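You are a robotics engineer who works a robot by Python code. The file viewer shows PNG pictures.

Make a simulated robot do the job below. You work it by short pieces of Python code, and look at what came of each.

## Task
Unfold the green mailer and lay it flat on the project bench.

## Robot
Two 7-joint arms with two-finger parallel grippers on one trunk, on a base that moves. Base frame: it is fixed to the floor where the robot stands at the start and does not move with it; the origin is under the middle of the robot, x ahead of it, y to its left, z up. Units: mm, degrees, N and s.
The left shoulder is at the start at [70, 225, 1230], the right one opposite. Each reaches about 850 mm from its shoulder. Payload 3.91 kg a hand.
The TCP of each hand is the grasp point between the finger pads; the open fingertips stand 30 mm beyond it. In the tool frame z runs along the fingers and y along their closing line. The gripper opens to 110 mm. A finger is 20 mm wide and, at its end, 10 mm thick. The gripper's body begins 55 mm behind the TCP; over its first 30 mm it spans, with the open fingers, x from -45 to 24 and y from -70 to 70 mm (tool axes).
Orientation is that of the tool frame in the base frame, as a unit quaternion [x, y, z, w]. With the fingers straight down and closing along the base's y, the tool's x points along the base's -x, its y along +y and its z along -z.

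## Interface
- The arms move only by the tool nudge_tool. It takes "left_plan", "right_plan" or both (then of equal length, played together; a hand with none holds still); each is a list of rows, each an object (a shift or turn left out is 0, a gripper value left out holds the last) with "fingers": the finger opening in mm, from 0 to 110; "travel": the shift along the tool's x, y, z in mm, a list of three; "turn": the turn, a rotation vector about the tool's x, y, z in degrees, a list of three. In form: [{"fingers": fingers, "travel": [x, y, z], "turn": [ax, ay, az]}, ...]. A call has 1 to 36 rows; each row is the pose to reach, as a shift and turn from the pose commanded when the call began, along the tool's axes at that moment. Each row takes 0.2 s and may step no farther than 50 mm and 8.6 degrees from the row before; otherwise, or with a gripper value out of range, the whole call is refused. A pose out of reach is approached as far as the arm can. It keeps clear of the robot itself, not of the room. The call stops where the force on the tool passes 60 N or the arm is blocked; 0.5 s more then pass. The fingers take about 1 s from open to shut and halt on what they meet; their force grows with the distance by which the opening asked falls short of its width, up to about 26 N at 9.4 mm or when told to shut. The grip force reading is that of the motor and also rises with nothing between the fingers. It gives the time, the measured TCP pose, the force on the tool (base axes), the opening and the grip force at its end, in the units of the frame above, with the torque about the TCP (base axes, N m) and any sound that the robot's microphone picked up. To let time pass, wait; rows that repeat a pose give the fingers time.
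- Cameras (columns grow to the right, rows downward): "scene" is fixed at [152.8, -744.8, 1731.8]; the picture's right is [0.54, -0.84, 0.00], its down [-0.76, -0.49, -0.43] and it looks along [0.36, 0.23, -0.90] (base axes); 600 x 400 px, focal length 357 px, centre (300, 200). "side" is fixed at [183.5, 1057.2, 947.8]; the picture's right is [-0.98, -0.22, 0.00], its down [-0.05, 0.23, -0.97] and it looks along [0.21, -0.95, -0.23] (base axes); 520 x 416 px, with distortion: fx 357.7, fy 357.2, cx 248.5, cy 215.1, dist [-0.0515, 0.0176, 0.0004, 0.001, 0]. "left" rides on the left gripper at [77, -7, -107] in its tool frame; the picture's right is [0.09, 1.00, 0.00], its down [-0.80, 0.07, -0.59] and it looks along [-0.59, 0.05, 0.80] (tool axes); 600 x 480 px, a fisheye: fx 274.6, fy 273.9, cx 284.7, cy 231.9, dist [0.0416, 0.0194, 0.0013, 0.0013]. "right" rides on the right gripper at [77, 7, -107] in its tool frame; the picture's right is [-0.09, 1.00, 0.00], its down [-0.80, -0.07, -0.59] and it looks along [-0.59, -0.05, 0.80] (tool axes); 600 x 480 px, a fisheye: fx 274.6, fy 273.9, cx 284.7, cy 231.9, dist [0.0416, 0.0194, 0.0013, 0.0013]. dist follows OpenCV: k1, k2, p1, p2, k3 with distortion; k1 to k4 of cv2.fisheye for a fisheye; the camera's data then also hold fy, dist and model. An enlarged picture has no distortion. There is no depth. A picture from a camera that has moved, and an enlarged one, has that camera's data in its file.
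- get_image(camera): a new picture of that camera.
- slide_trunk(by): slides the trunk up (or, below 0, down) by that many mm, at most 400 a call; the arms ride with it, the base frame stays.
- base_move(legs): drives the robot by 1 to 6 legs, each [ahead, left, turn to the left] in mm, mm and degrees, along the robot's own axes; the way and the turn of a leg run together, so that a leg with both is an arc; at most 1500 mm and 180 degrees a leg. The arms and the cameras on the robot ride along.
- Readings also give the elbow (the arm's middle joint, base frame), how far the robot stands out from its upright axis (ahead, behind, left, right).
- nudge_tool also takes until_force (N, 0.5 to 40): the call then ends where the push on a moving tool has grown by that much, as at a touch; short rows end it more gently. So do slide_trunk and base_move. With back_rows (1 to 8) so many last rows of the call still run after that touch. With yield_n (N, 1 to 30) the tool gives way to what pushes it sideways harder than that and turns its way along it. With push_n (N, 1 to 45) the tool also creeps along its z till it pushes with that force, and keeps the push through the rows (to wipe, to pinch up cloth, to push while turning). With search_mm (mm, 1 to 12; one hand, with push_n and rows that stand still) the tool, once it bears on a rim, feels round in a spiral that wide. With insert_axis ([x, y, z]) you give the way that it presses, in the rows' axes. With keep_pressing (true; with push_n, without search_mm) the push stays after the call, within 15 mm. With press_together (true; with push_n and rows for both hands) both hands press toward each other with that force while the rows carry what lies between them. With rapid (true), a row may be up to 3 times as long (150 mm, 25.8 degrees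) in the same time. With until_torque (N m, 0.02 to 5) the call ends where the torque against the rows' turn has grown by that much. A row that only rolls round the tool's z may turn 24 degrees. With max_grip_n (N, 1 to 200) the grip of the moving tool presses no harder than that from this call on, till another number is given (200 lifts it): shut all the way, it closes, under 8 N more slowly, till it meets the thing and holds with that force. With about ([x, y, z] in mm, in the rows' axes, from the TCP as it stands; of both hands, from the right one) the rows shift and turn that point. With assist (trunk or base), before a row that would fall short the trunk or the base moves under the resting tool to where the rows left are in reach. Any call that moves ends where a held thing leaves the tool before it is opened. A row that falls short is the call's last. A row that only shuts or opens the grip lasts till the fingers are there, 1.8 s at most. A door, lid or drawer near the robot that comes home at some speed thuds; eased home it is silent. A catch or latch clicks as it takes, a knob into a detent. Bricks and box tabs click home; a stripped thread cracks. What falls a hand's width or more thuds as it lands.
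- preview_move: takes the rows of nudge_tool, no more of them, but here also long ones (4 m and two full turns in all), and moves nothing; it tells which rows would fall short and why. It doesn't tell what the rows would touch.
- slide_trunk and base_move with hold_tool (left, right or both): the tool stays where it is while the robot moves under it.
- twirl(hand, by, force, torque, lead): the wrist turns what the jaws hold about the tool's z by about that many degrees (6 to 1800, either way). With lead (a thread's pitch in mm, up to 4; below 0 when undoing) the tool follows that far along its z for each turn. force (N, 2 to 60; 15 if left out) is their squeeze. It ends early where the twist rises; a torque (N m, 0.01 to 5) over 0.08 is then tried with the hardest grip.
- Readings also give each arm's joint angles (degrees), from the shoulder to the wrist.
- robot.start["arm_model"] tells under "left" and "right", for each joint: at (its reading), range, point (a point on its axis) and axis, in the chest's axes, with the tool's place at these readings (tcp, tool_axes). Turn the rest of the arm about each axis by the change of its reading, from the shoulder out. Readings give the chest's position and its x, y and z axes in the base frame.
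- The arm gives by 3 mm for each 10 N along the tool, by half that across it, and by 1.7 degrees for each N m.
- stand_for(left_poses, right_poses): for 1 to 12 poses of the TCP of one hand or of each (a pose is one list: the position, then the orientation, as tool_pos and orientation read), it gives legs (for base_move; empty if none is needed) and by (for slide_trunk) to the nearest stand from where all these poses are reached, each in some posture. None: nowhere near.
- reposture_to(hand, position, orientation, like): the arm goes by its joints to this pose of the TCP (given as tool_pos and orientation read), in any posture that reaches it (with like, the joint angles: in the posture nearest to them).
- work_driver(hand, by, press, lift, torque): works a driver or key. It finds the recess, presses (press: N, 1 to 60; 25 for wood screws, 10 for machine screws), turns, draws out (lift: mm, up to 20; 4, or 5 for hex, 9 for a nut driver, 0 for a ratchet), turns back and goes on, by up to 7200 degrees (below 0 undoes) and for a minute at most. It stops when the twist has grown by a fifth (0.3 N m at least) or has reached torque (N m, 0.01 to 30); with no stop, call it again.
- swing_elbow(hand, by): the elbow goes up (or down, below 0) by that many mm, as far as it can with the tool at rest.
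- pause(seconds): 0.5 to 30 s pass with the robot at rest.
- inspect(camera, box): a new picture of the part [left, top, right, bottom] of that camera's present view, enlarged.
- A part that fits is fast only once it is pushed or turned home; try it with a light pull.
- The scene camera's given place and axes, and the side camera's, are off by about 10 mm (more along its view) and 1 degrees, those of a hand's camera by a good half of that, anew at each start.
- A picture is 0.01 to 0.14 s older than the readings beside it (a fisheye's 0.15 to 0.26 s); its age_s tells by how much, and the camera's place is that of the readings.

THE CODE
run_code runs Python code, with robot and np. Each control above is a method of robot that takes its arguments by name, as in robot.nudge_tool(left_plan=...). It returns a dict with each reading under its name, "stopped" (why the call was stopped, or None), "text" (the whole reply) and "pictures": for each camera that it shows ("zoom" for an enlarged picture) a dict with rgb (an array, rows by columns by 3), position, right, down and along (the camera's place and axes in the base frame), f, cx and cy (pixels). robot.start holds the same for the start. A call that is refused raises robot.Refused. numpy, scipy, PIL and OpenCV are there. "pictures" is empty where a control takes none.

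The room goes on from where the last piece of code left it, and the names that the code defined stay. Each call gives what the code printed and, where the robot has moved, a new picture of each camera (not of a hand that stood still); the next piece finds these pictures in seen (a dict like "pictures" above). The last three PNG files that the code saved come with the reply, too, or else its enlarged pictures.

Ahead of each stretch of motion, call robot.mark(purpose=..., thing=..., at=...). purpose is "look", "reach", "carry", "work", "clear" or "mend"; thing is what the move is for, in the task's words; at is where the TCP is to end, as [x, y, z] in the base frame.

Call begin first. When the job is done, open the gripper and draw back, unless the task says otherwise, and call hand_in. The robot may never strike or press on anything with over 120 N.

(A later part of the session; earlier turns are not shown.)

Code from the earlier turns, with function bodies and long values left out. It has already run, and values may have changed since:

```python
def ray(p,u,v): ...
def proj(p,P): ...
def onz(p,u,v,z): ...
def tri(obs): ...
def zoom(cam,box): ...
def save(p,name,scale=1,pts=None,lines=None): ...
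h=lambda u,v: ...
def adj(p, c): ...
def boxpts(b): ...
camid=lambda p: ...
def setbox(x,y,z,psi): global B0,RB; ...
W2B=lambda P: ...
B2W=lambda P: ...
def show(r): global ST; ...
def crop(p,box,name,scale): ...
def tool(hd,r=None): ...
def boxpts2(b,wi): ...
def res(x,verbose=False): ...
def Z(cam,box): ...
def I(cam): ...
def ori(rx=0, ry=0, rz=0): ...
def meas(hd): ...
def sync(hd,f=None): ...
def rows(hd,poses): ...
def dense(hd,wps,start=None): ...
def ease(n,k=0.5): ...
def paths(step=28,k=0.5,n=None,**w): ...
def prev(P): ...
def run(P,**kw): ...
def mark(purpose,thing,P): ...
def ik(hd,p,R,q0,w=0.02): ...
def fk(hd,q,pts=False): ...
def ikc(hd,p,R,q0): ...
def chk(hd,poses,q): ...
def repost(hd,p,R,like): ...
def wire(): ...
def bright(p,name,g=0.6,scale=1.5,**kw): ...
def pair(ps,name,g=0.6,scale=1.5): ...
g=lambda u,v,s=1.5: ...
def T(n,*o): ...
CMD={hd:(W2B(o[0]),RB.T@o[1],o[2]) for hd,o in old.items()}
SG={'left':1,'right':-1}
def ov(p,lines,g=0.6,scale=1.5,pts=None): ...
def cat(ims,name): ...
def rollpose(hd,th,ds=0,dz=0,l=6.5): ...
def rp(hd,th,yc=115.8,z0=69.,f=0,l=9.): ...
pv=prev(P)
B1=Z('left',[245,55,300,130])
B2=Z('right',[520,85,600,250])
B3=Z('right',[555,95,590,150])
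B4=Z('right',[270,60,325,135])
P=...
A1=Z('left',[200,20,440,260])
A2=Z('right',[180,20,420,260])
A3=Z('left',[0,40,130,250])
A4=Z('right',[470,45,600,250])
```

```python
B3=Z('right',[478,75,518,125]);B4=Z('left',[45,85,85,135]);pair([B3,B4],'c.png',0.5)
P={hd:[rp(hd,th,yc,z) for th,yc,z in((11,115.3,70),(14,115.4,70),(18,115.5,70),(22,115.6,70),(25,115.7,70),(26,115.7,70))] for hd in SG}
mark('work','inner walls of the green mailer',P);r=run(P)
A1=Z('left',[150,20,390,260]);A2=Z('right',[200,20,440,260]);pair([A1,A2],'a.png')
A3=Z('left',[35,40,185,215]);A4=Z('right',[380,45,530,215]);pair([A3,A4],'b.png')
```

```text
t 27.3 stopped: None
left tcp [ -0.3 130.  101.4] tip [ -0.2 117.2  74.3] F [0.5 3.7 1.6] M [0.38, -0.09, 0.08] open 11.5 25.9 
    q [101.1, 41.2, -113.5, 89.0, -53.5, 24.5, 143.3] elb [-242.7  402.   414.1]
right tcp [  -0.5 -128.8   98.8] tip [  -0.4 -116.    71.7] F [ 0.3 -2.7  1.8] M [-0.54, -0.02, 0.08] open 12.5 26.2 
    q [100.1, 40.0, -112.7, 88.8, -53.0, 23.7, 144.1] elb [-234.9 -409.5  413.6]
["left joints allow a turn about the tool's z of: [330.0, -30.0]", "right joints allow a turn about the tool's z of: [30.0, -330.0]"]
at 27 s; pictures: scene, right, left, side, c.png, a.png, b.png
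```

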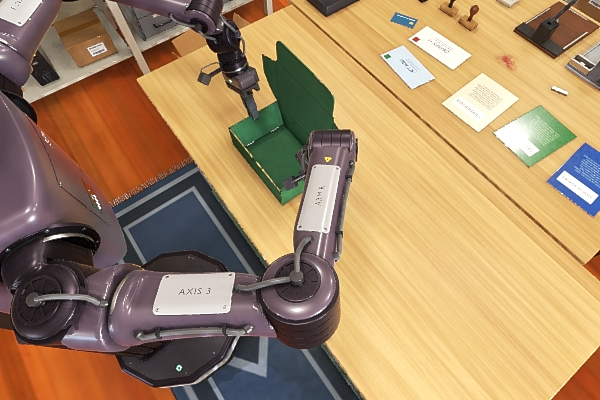

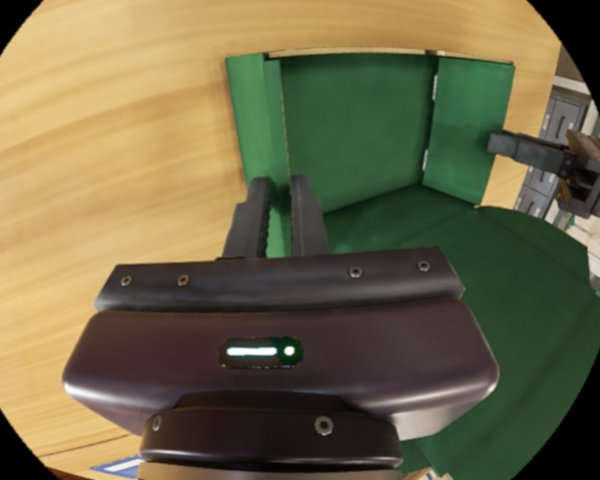

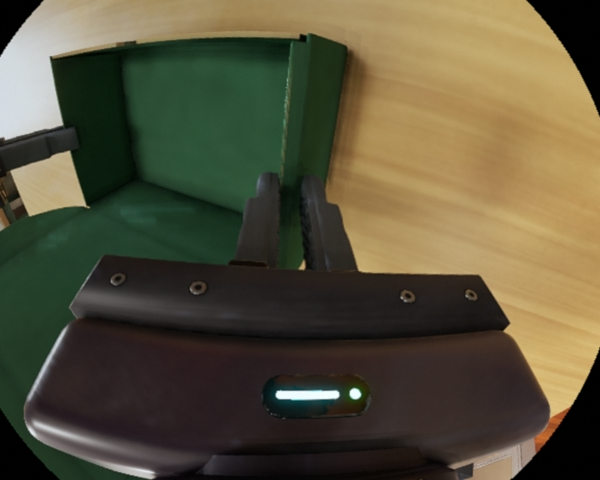

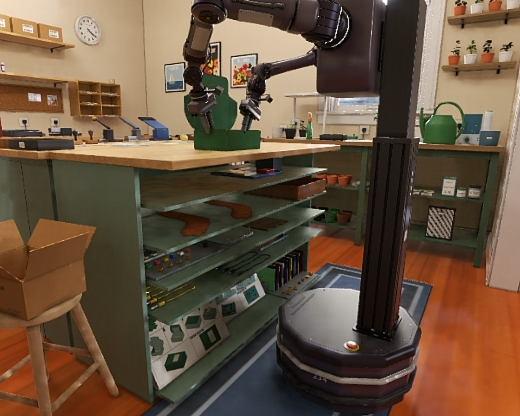

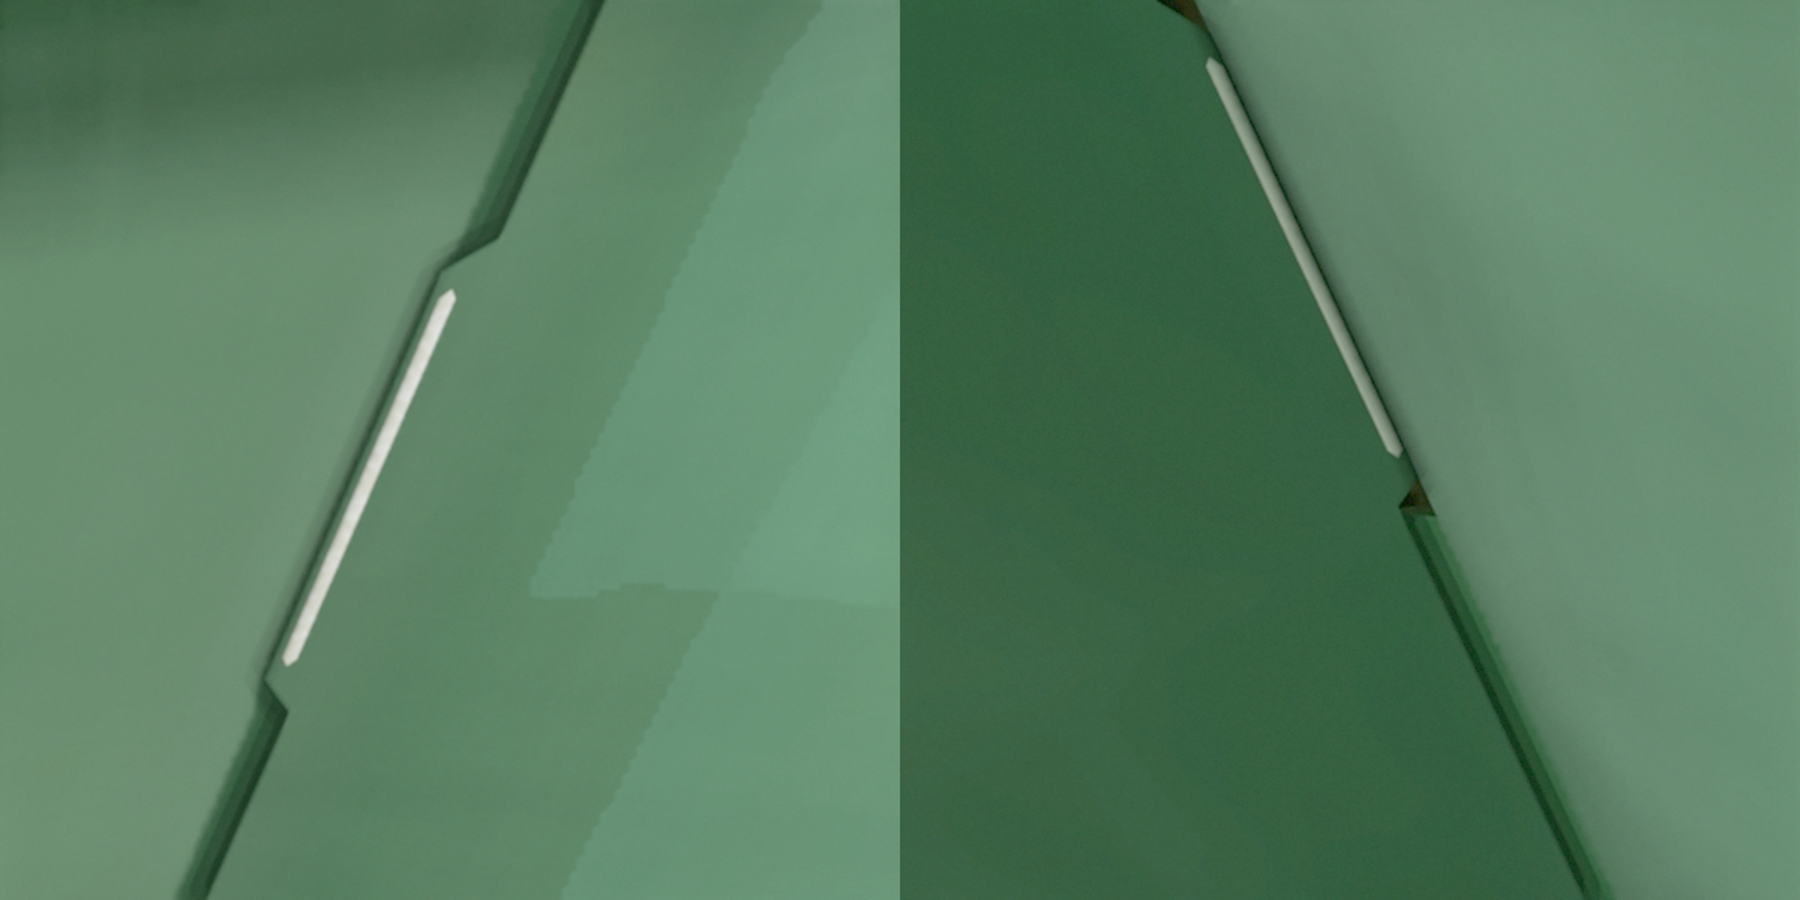

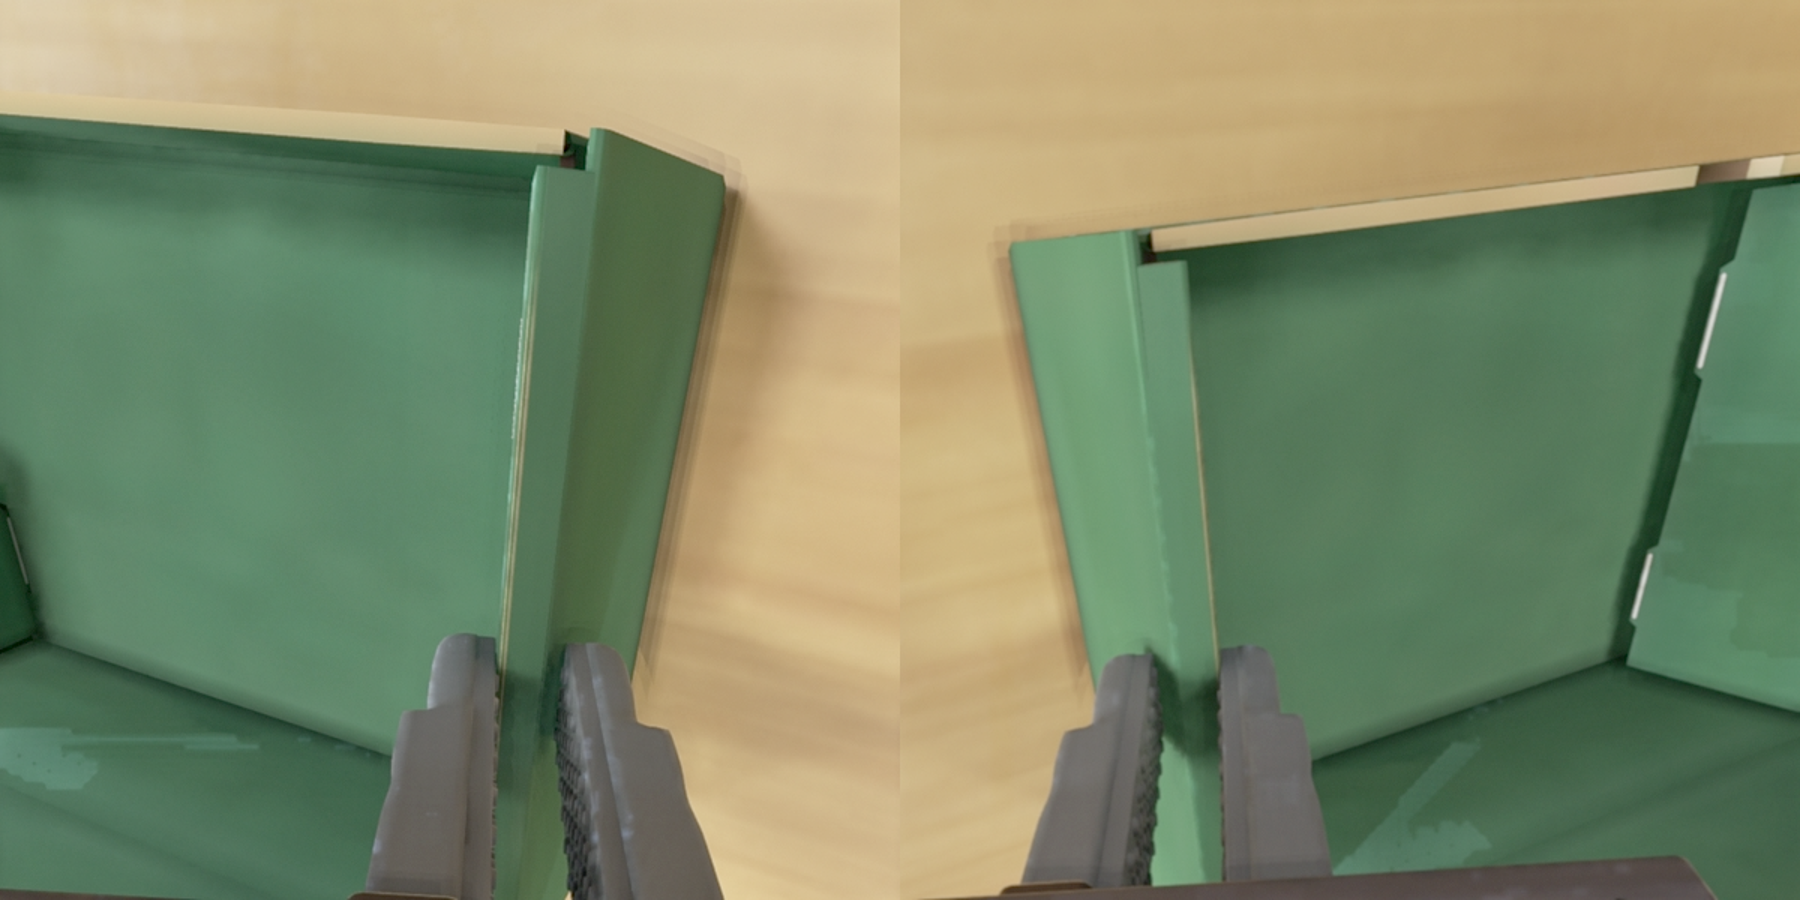

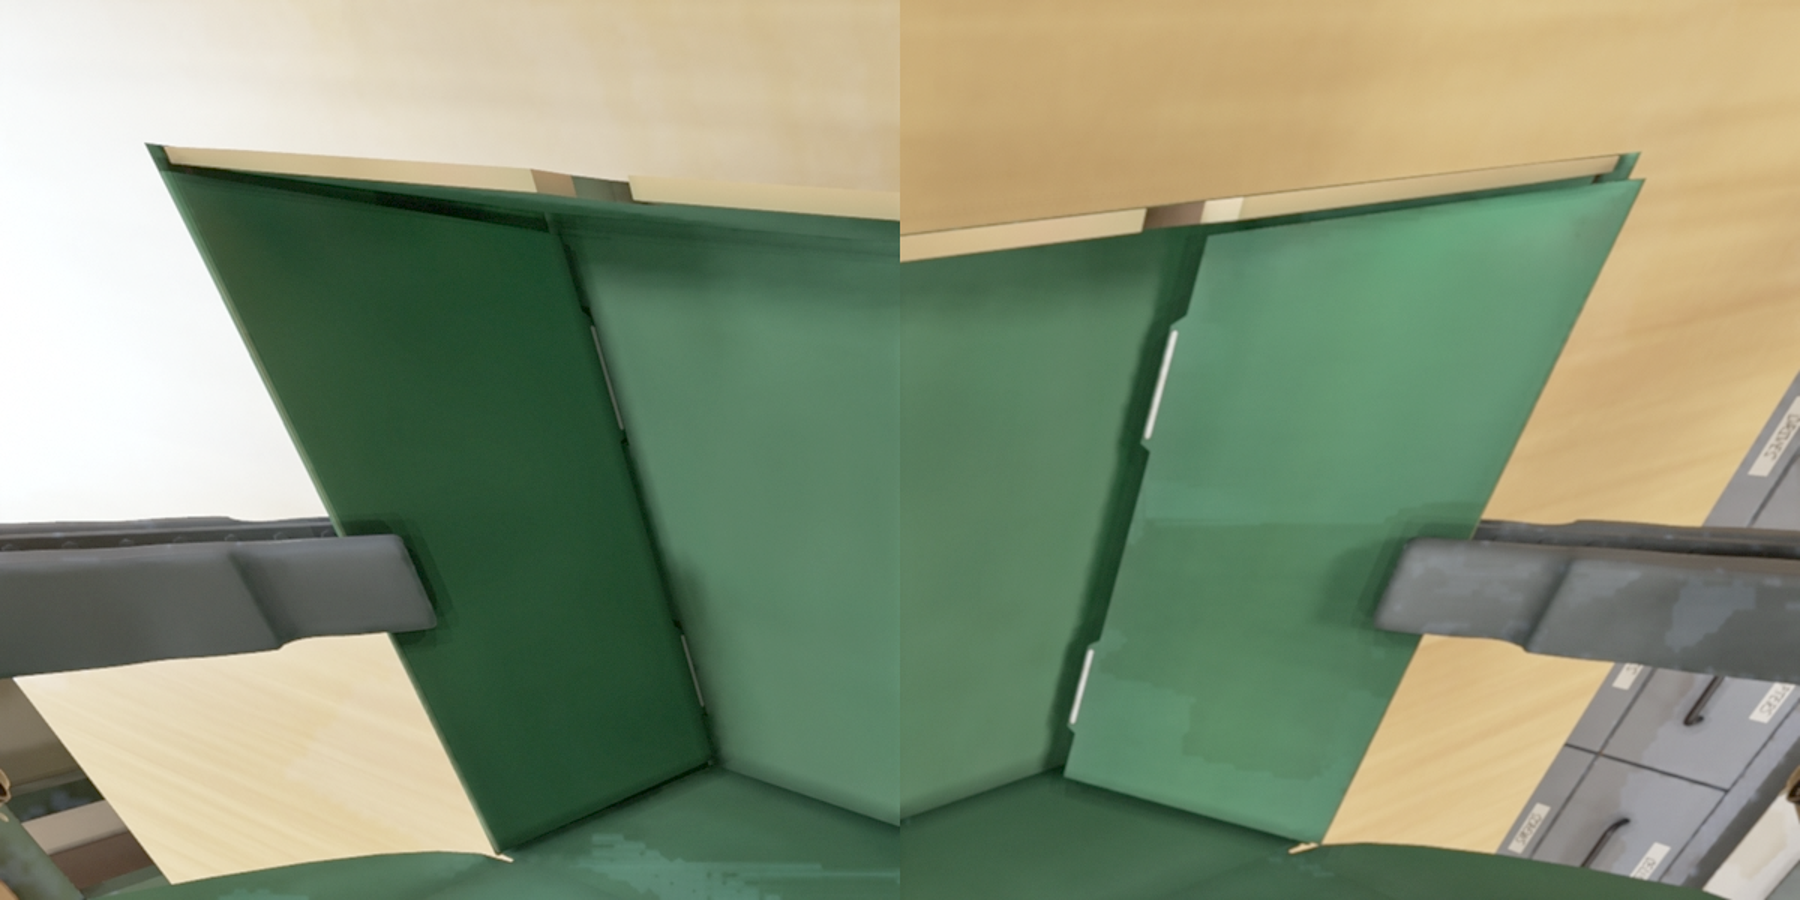

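```python
P={hd:[rp(hd,th,yc,z) for th,yc,z in((26.5,115.1,70),(28,114.9,70),(31,114.9,70),(34,114.9,70),(37,114.9,70),(38,114.9,70))] for hd in SG}
mark('work','inner walls of the green mailer',P);r=run(P)
A1=Z('left',[150,20,390,260]);A2=Z('right',[200,20,440,260]);pair([A1,A2],'a.png')
A3=Z('left',[60,40,230,215]);A4=Z('right',[340,45,510,215]);pair([A3,A4],'b.png')
```

```text
t 29.0 stopped: None
left tcp [ -0.3 136.9  98.7] tip [ -0.3 118.7  74.9] F [0.9 3.7 0. ] M [0.36, -0.22, 0.16] open 12.7 26.1 
    q [95.6, 47.6, -110.5, 88.4, -46.1, 31.0, 139.3] elb [-260.1  428.4  389.6]
right tcp [  -2.5 -134.8   97. ] tip [  -2.4 -116.6   73.3] F [-0.4 -3.5  1.1] M [-0.39, 0.1, 0.02] open 14.4 25.8 
    q [94.7, 46.8, -109.6, 88.8, -45.5, 29.7, 140.2] elb [-257.2 -438.3  386. ]
["left joints allow a turn about the tool's z of: [330.0, -40.0]", "right joints allow a turn about the tool's z of: [40.0, -330.0]"]
at 29 s; pictures: scene, right, left, side, a.png, b.png
```

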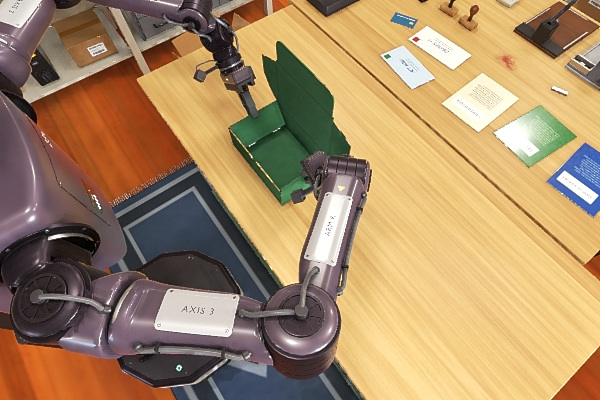

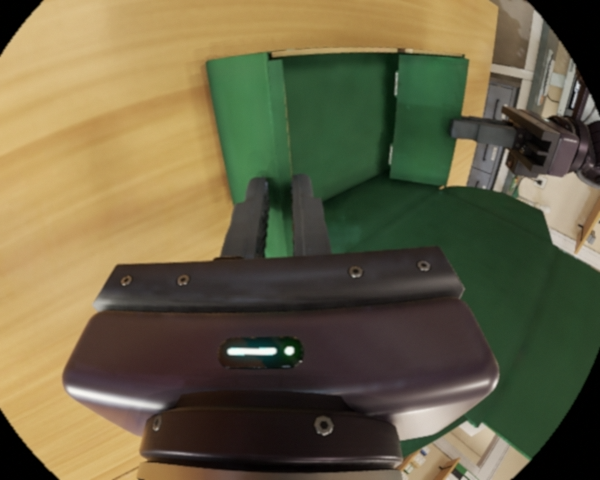

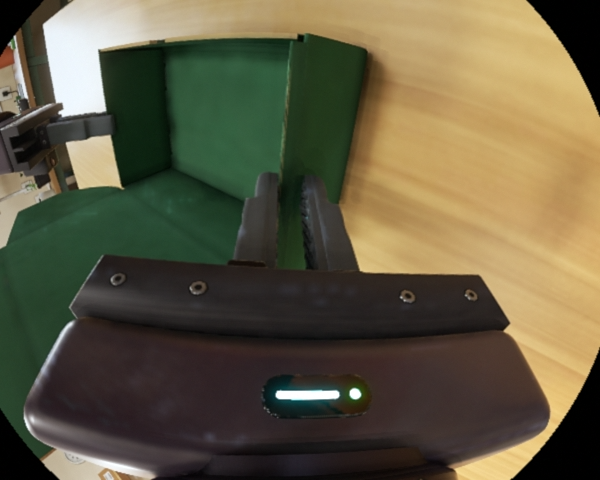

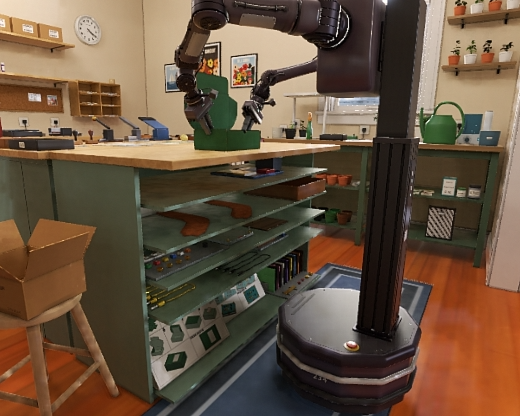

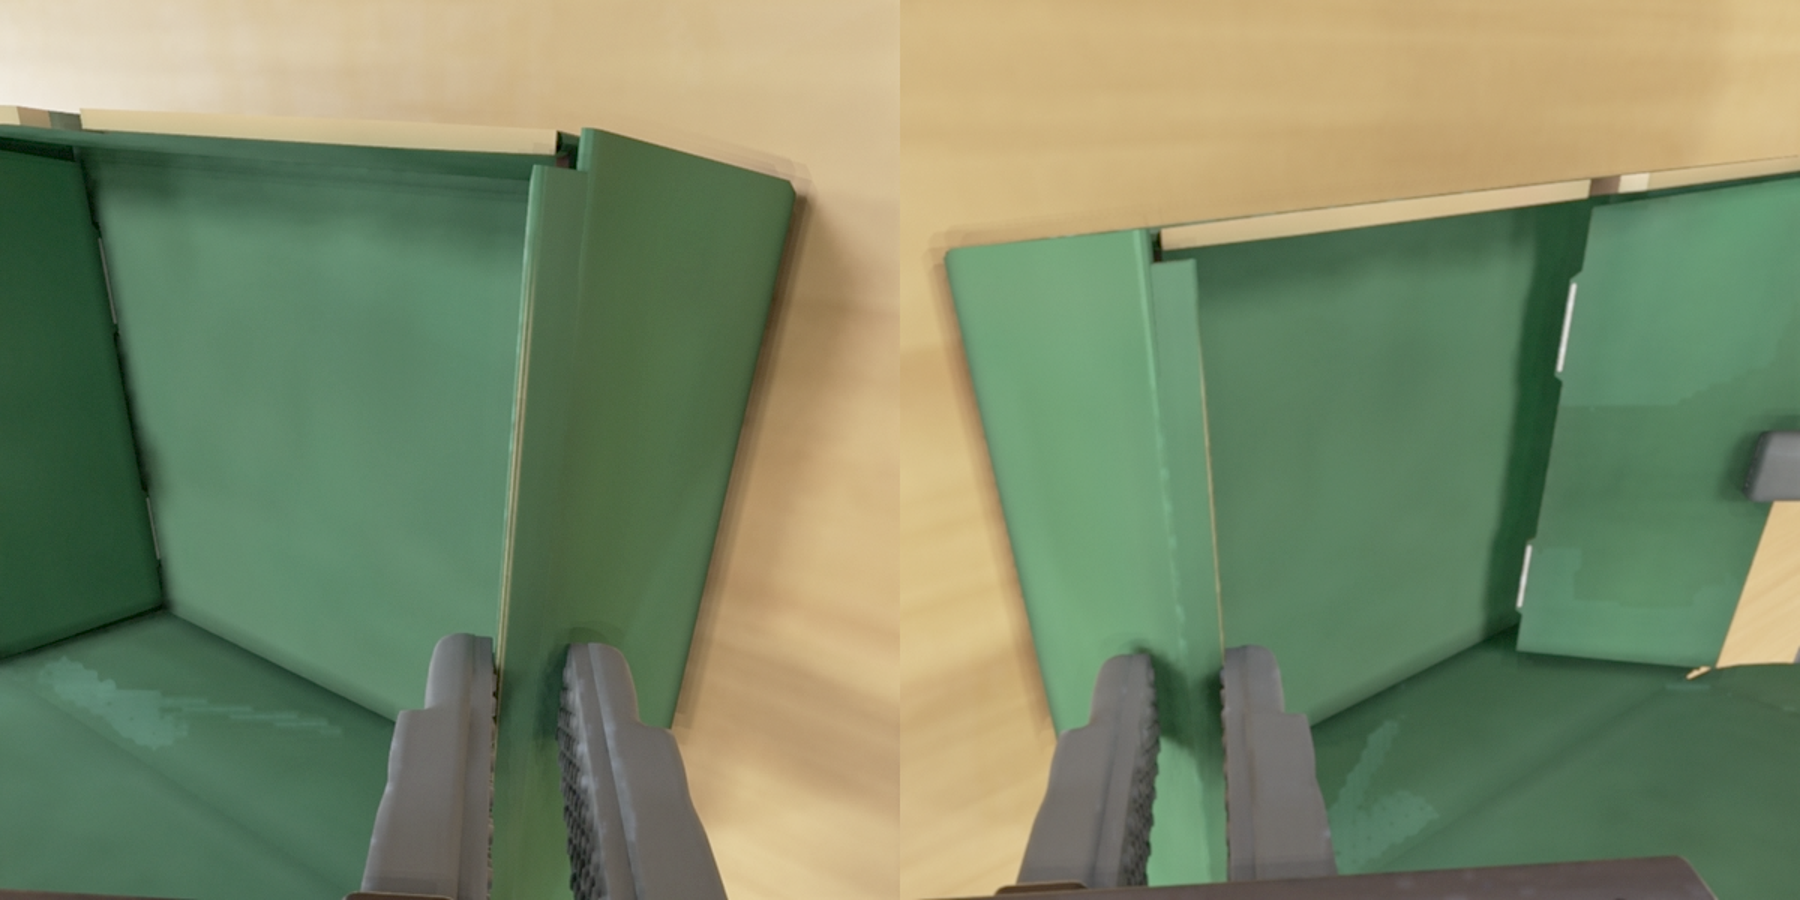

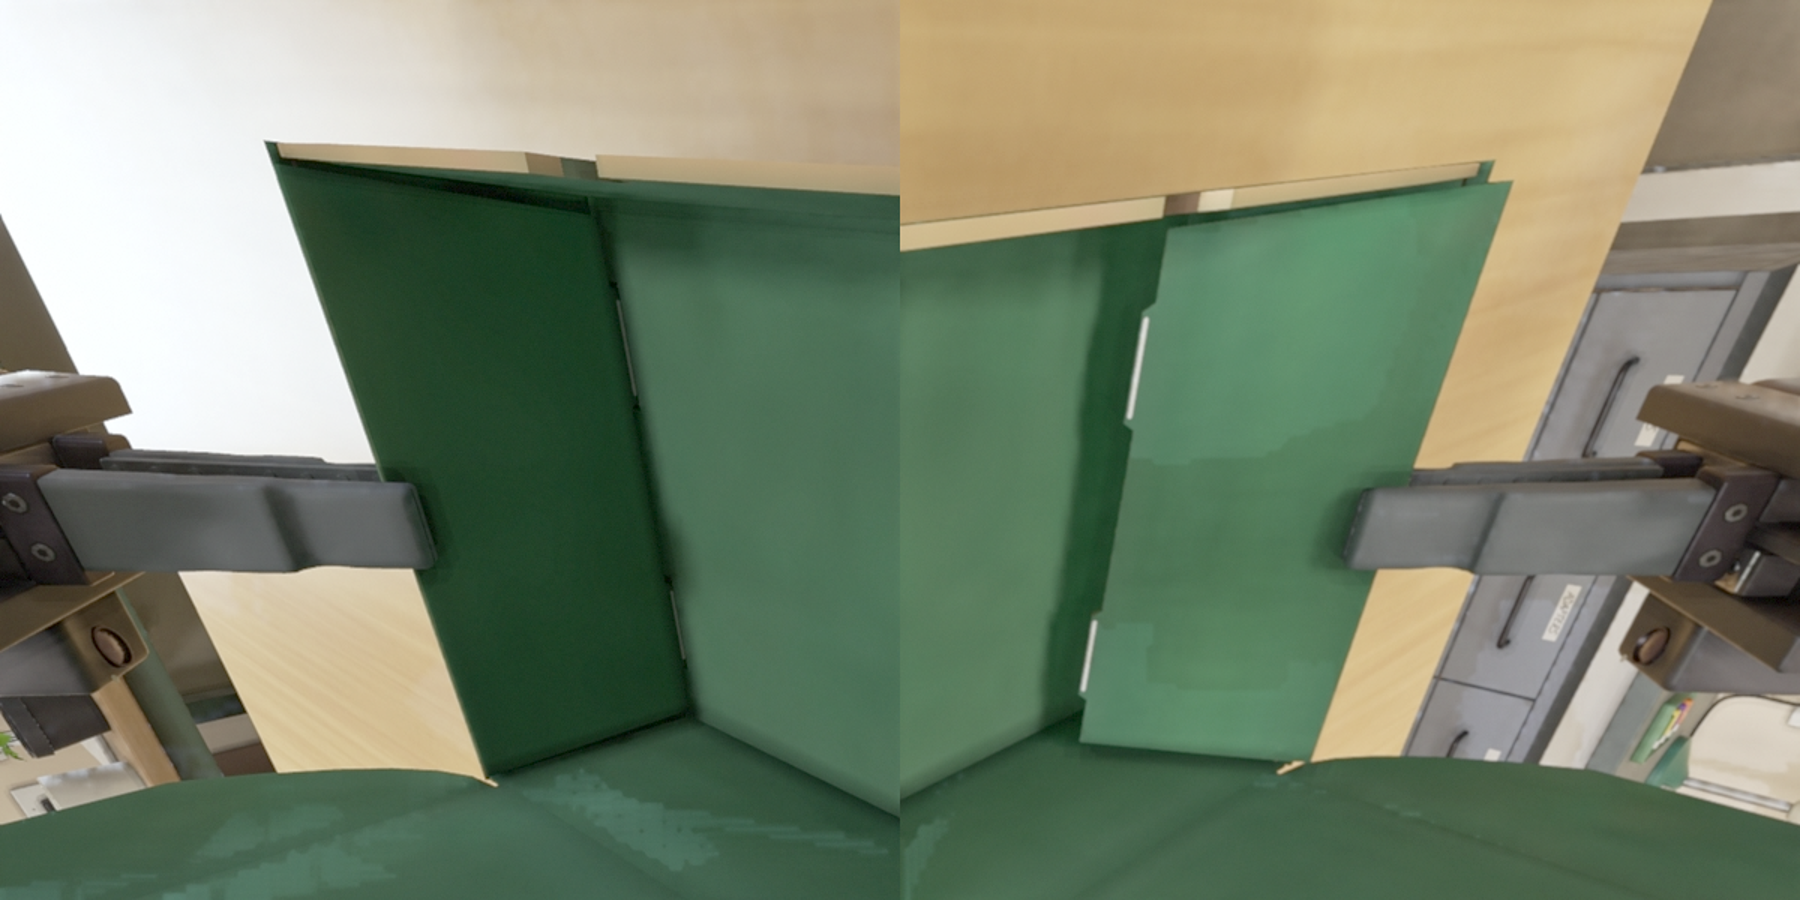

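```python
def rq(th,sE=120.,zE=78.3,l=5.5,f=0,hd='right'):
    t=np.radians(th);sg=SG[hd];w=8.8
    u=np.array([np.sin(t),np.cos(t)]);n=np.array([-np.cos(t),np.sin(t)])
    if th<0: g=(w+l*abs(u[0]))/u[1];c=np.array([sE,zE])-l*u+n*g/2
    else: g=w+l*u[0];c=np.array([sE,zE-l])+n*g/2
    return np.array([0,c[0]*sg,c[1]]),ori(-sg*th),f
pl,Rl_,_=CMD['left'];pr,Rr_,_=CMD['right']
RR=[(pr,Rr_,24),(pr,Rr_,24)]+[rq(th,sE,zE,f=24) for th,sE,zE in((35,121,76.5),(29,121,77),(21,121,77.5),(13,121,78),(5,121,78.3),(-3,121,78.3),(-10,120.6,78.3),(-15,120.3,78.3),(-18,120,78.3))]+[rq(-18,f=0)]
LL=[(pl,Rl_,10.)]*11+[(pl,Rl_,0)]
P={'right':RR,'left':LL};pv=prev(P);print([x[0] for x in RR])
if 'every row' in pv['text']:
    mark('mend','right side wall of the green mailer',P);r=run(P)
    A2=Z('right',[180,20,420,260]);A3=Z('left',[60,40,230,215]);pair([A2,A3],'a.png')
```

```text
every row is in reach
[array([   0. , -114.5,   74. ]), array([   0. , -114.5,   74. ]), array([   0. , -116.1,   74.4]), array([   0. , -116. ,   74.3]), array([   0. , -116. ,   73.9]), array([   0. , -116.1,   73.6]), array([   0. , -116.4,   73.2]), array([   0. , -116.7,   72.6]), array([   0. , -116.7,   72. ]), array([   0. , -116.6,   71.6]), array([   0. , -116.4,   71.4]), array([   0. , -116.4,   71.4])]
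t 32.9 stopped: None
left tcp [ -1.6 135.7  97.5] tip [ -1.7 117.6  73.6] F [0.2 3.8 3.1] M [0.28, -0.03, -0.07] open 12.8 26.1 
    q [95.9, 47.6, -110.3, 88.3, -46.7, 31.3, 139.5] elb [-259.4  427.8  387.8]
right tcp [  -0.2 -108.5   98.1] tip [  -0.1 -117.9   69.7] F [ 0.2 -5.5  2. ] M [0.02, 0.04, 0.06] open 11.4 25.8 
    q [107.8, 2.4, -126.4, 72.5, -78.8, 19.9, 154.4] elb [-186.4 -226.6  453.8]
["left joints allow a turn about the tool's z of: [330.0, -40.0]", "right joints allow a turn about the tool's z of: [20.0, -340.0]"]
at 33 s; pictures: scene, right, side, a.png
```

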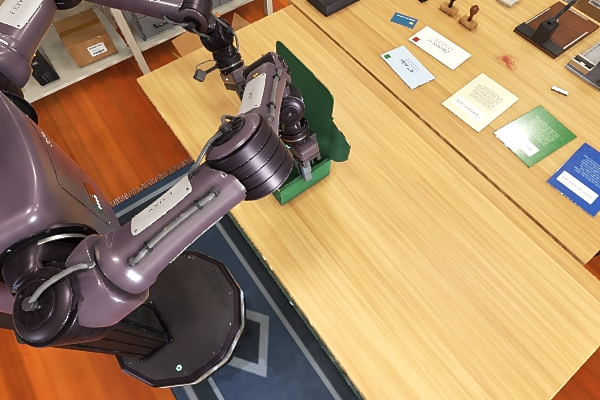

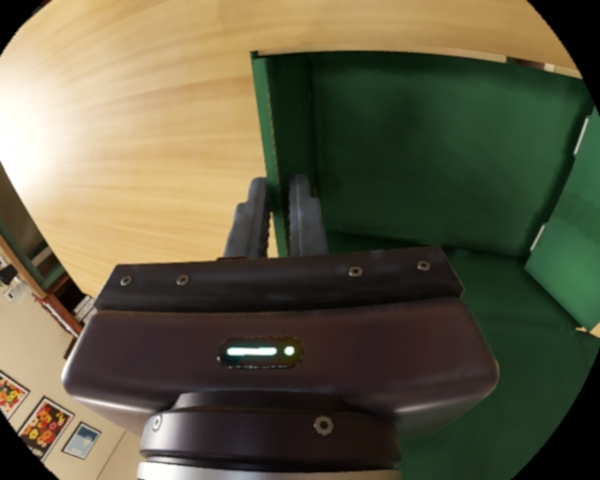

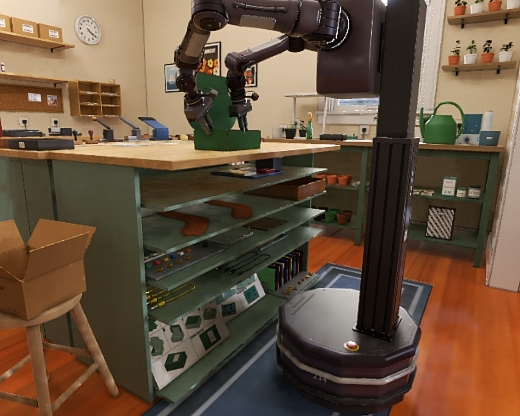

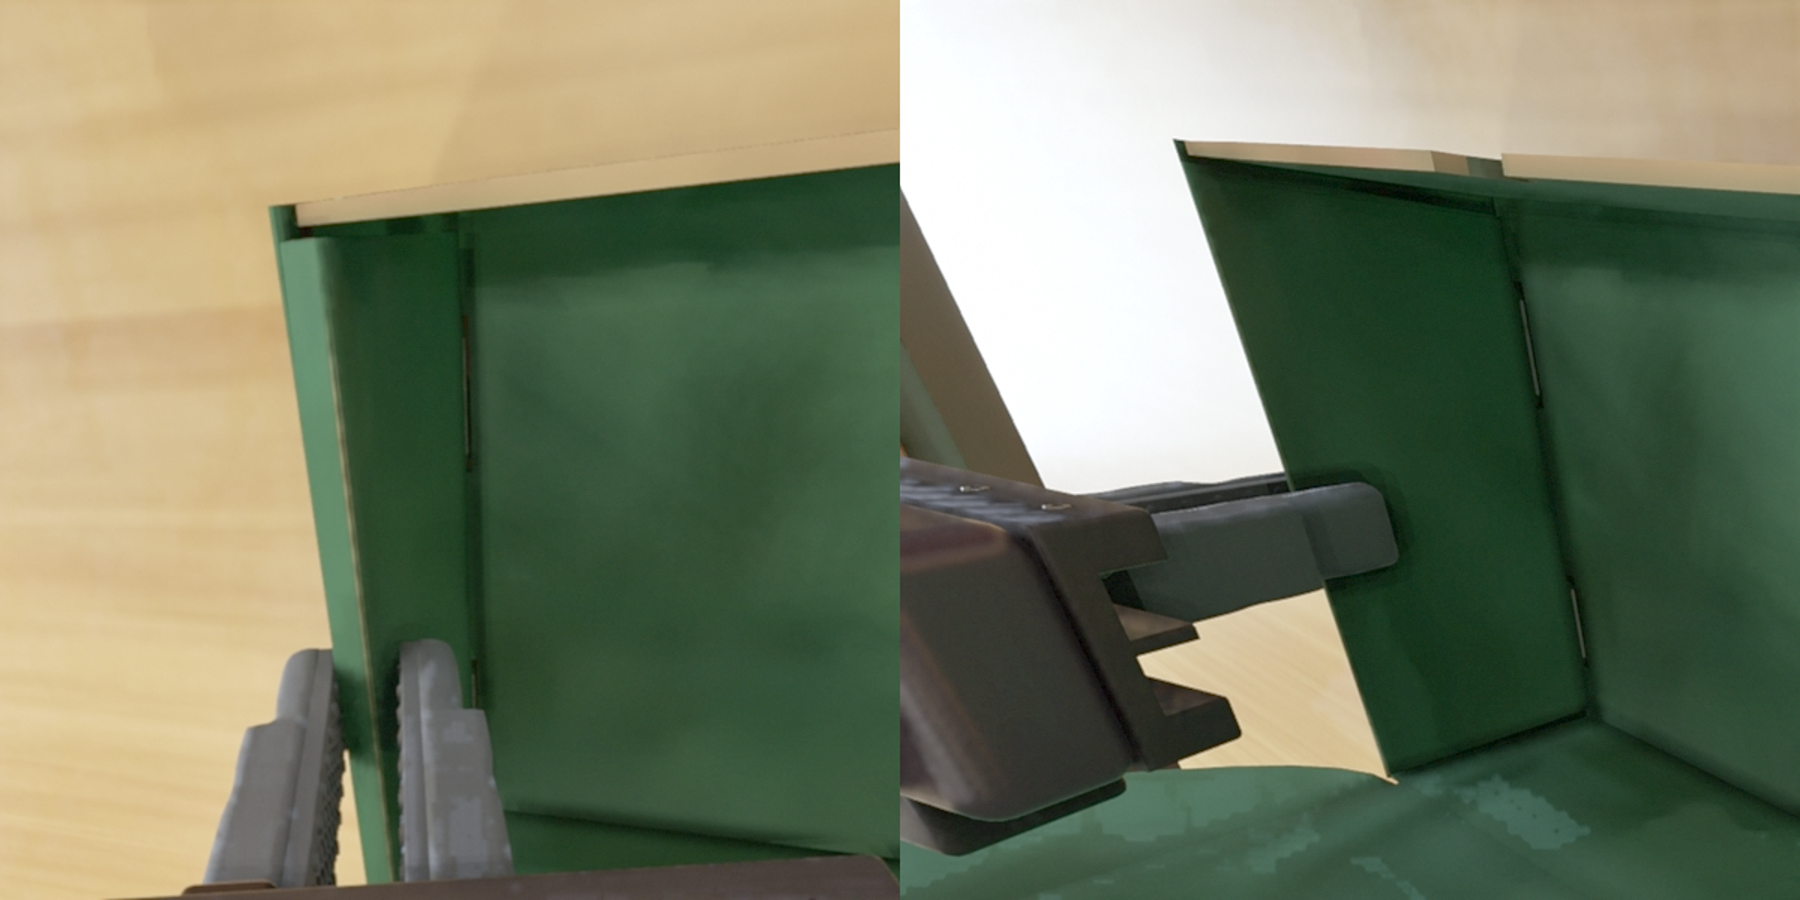

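```python
P={'right':[rq(th) for th in(-17,-14,-10,-6,-2,2,6,10,14,17,18)]}
mark('work','right inner wall of the green mailer',P);r=run(P)
A2=Z('right',[200,20,440,260]);A3=Z('left',[60,40,230,215]);pair([A2,A3],'a.png')
```

```text
t 35.5 stopped: None
left tcp [ -2.  135.9  98.3] tip [ -2.1 117.7  74.5] F [-0.9  3.2  3.2] M [0.31, 0.0, -0.01] open 12.8 26.2 
    q [95.7, 47.5, -110.4, 88.2, -46.5, 31.2, 139.5] elb [-259.2  427.9  390.2]
right tcp [  -0.6 -125.6  102.2] tip [  -0.5 -116.7   73.6] F [ 0.2 -4.   2.8] M [-0.4, 0.03, 0.1] open 10.2 26.1 
    q [104.3, 34.1, -116.2, 88.2, -57.2, 21.7, 147.8] elb [-223.6 -383.6  431.4]
["right joints allow a turn about the tool's z of: [30.0, -330.0]"]
at 36 s; pictures: scene, right, side, a.png
```

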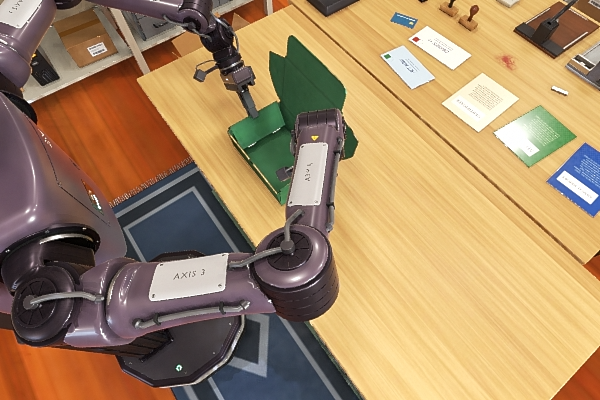

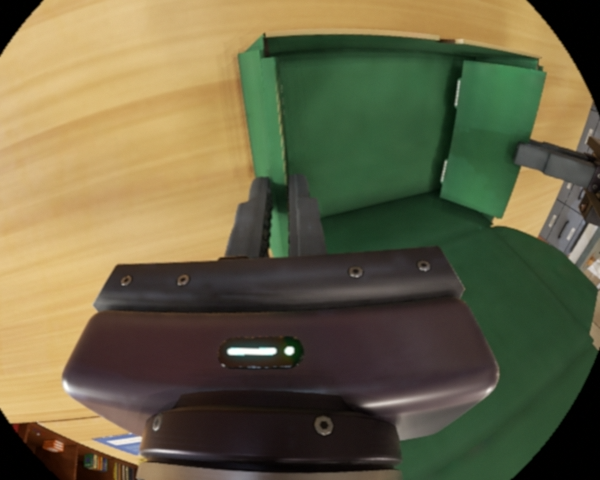

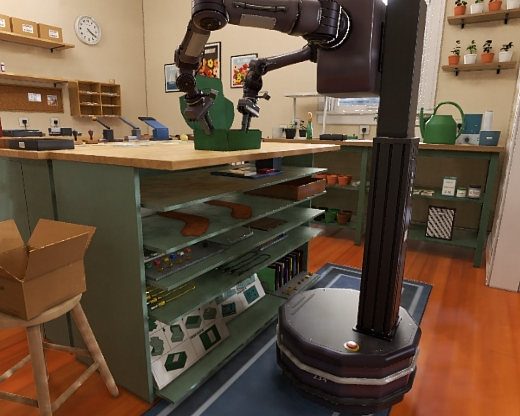

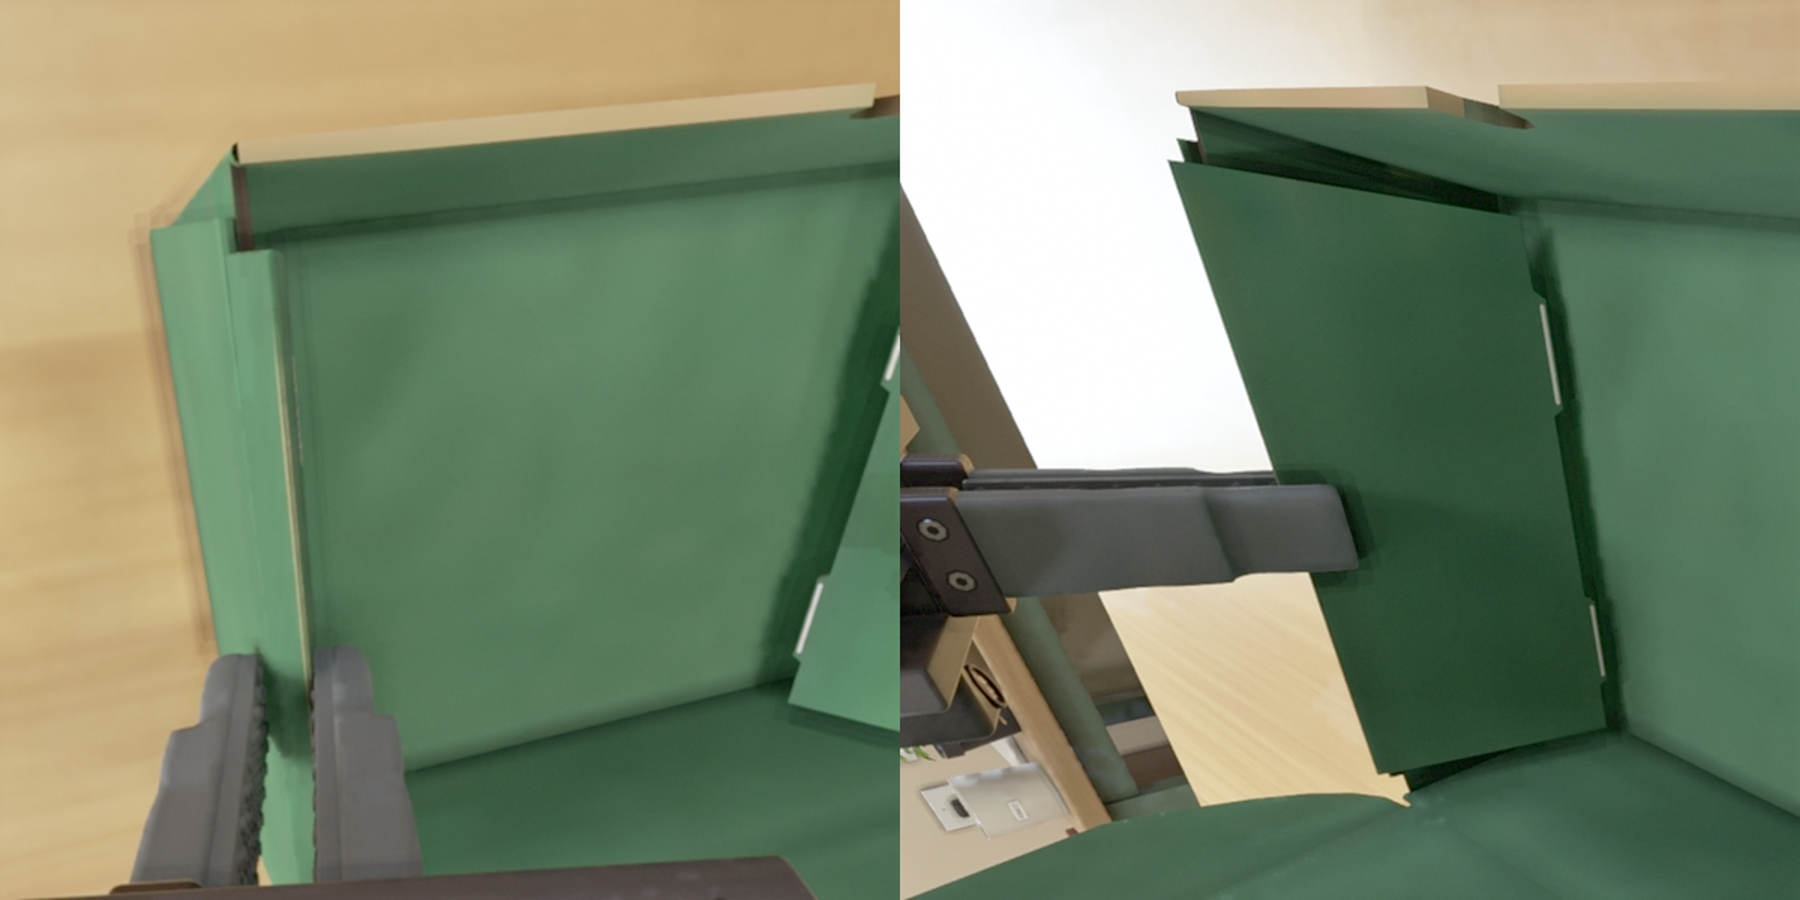

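```python
U=ease(9,0.6)
P={'left':[rp('left',38+17*u,114.9,70) for u in U],'right':[rq(18+37*u) for u in U]}
pv=prev(P)
if 'every row' in pv['text']:
    mark('work','inner walls of the green mailer',P);r=run(P)
    A1=Z('left',[110,10,390,270]);A2=Z('right',[180,10,460,270]);pair([A1,A2],'a.png')
```

```text
every row is in reach
t 37.6 stopped: None
left tcp [ -0.8 144.1  94.3] tip [ -0.9 119.6  77. ] F [0.2 3.1 3.2] M [0.16, 0.01, 0.01] open 13.0 25.4 
    q [87.1, 53.0, -107.3, 84.8, -33.6, 43.8, 137.0] elb [-280.5  449.4  357.5]
right tcp [  -1.7 -141.    94.6] tip [  -1.5 -116.5   77.3] F [-0.5 -2.2  1.2] M [-0.29, -0.0, 0.02] open 12.2 25.9 
    q [87.6, 52.3, -108.3, 86.0, -31.2, 42.1, 139.1] elb [-276.9 -459.1  357.1]
["left joints allow a turn about the tool's z of: [330.0, -50.0]", "right joints allow a turn about the tool's z of: [50.0, -330.0]"]
at 38 s; pictures: scene, right, left, side, a.png
```

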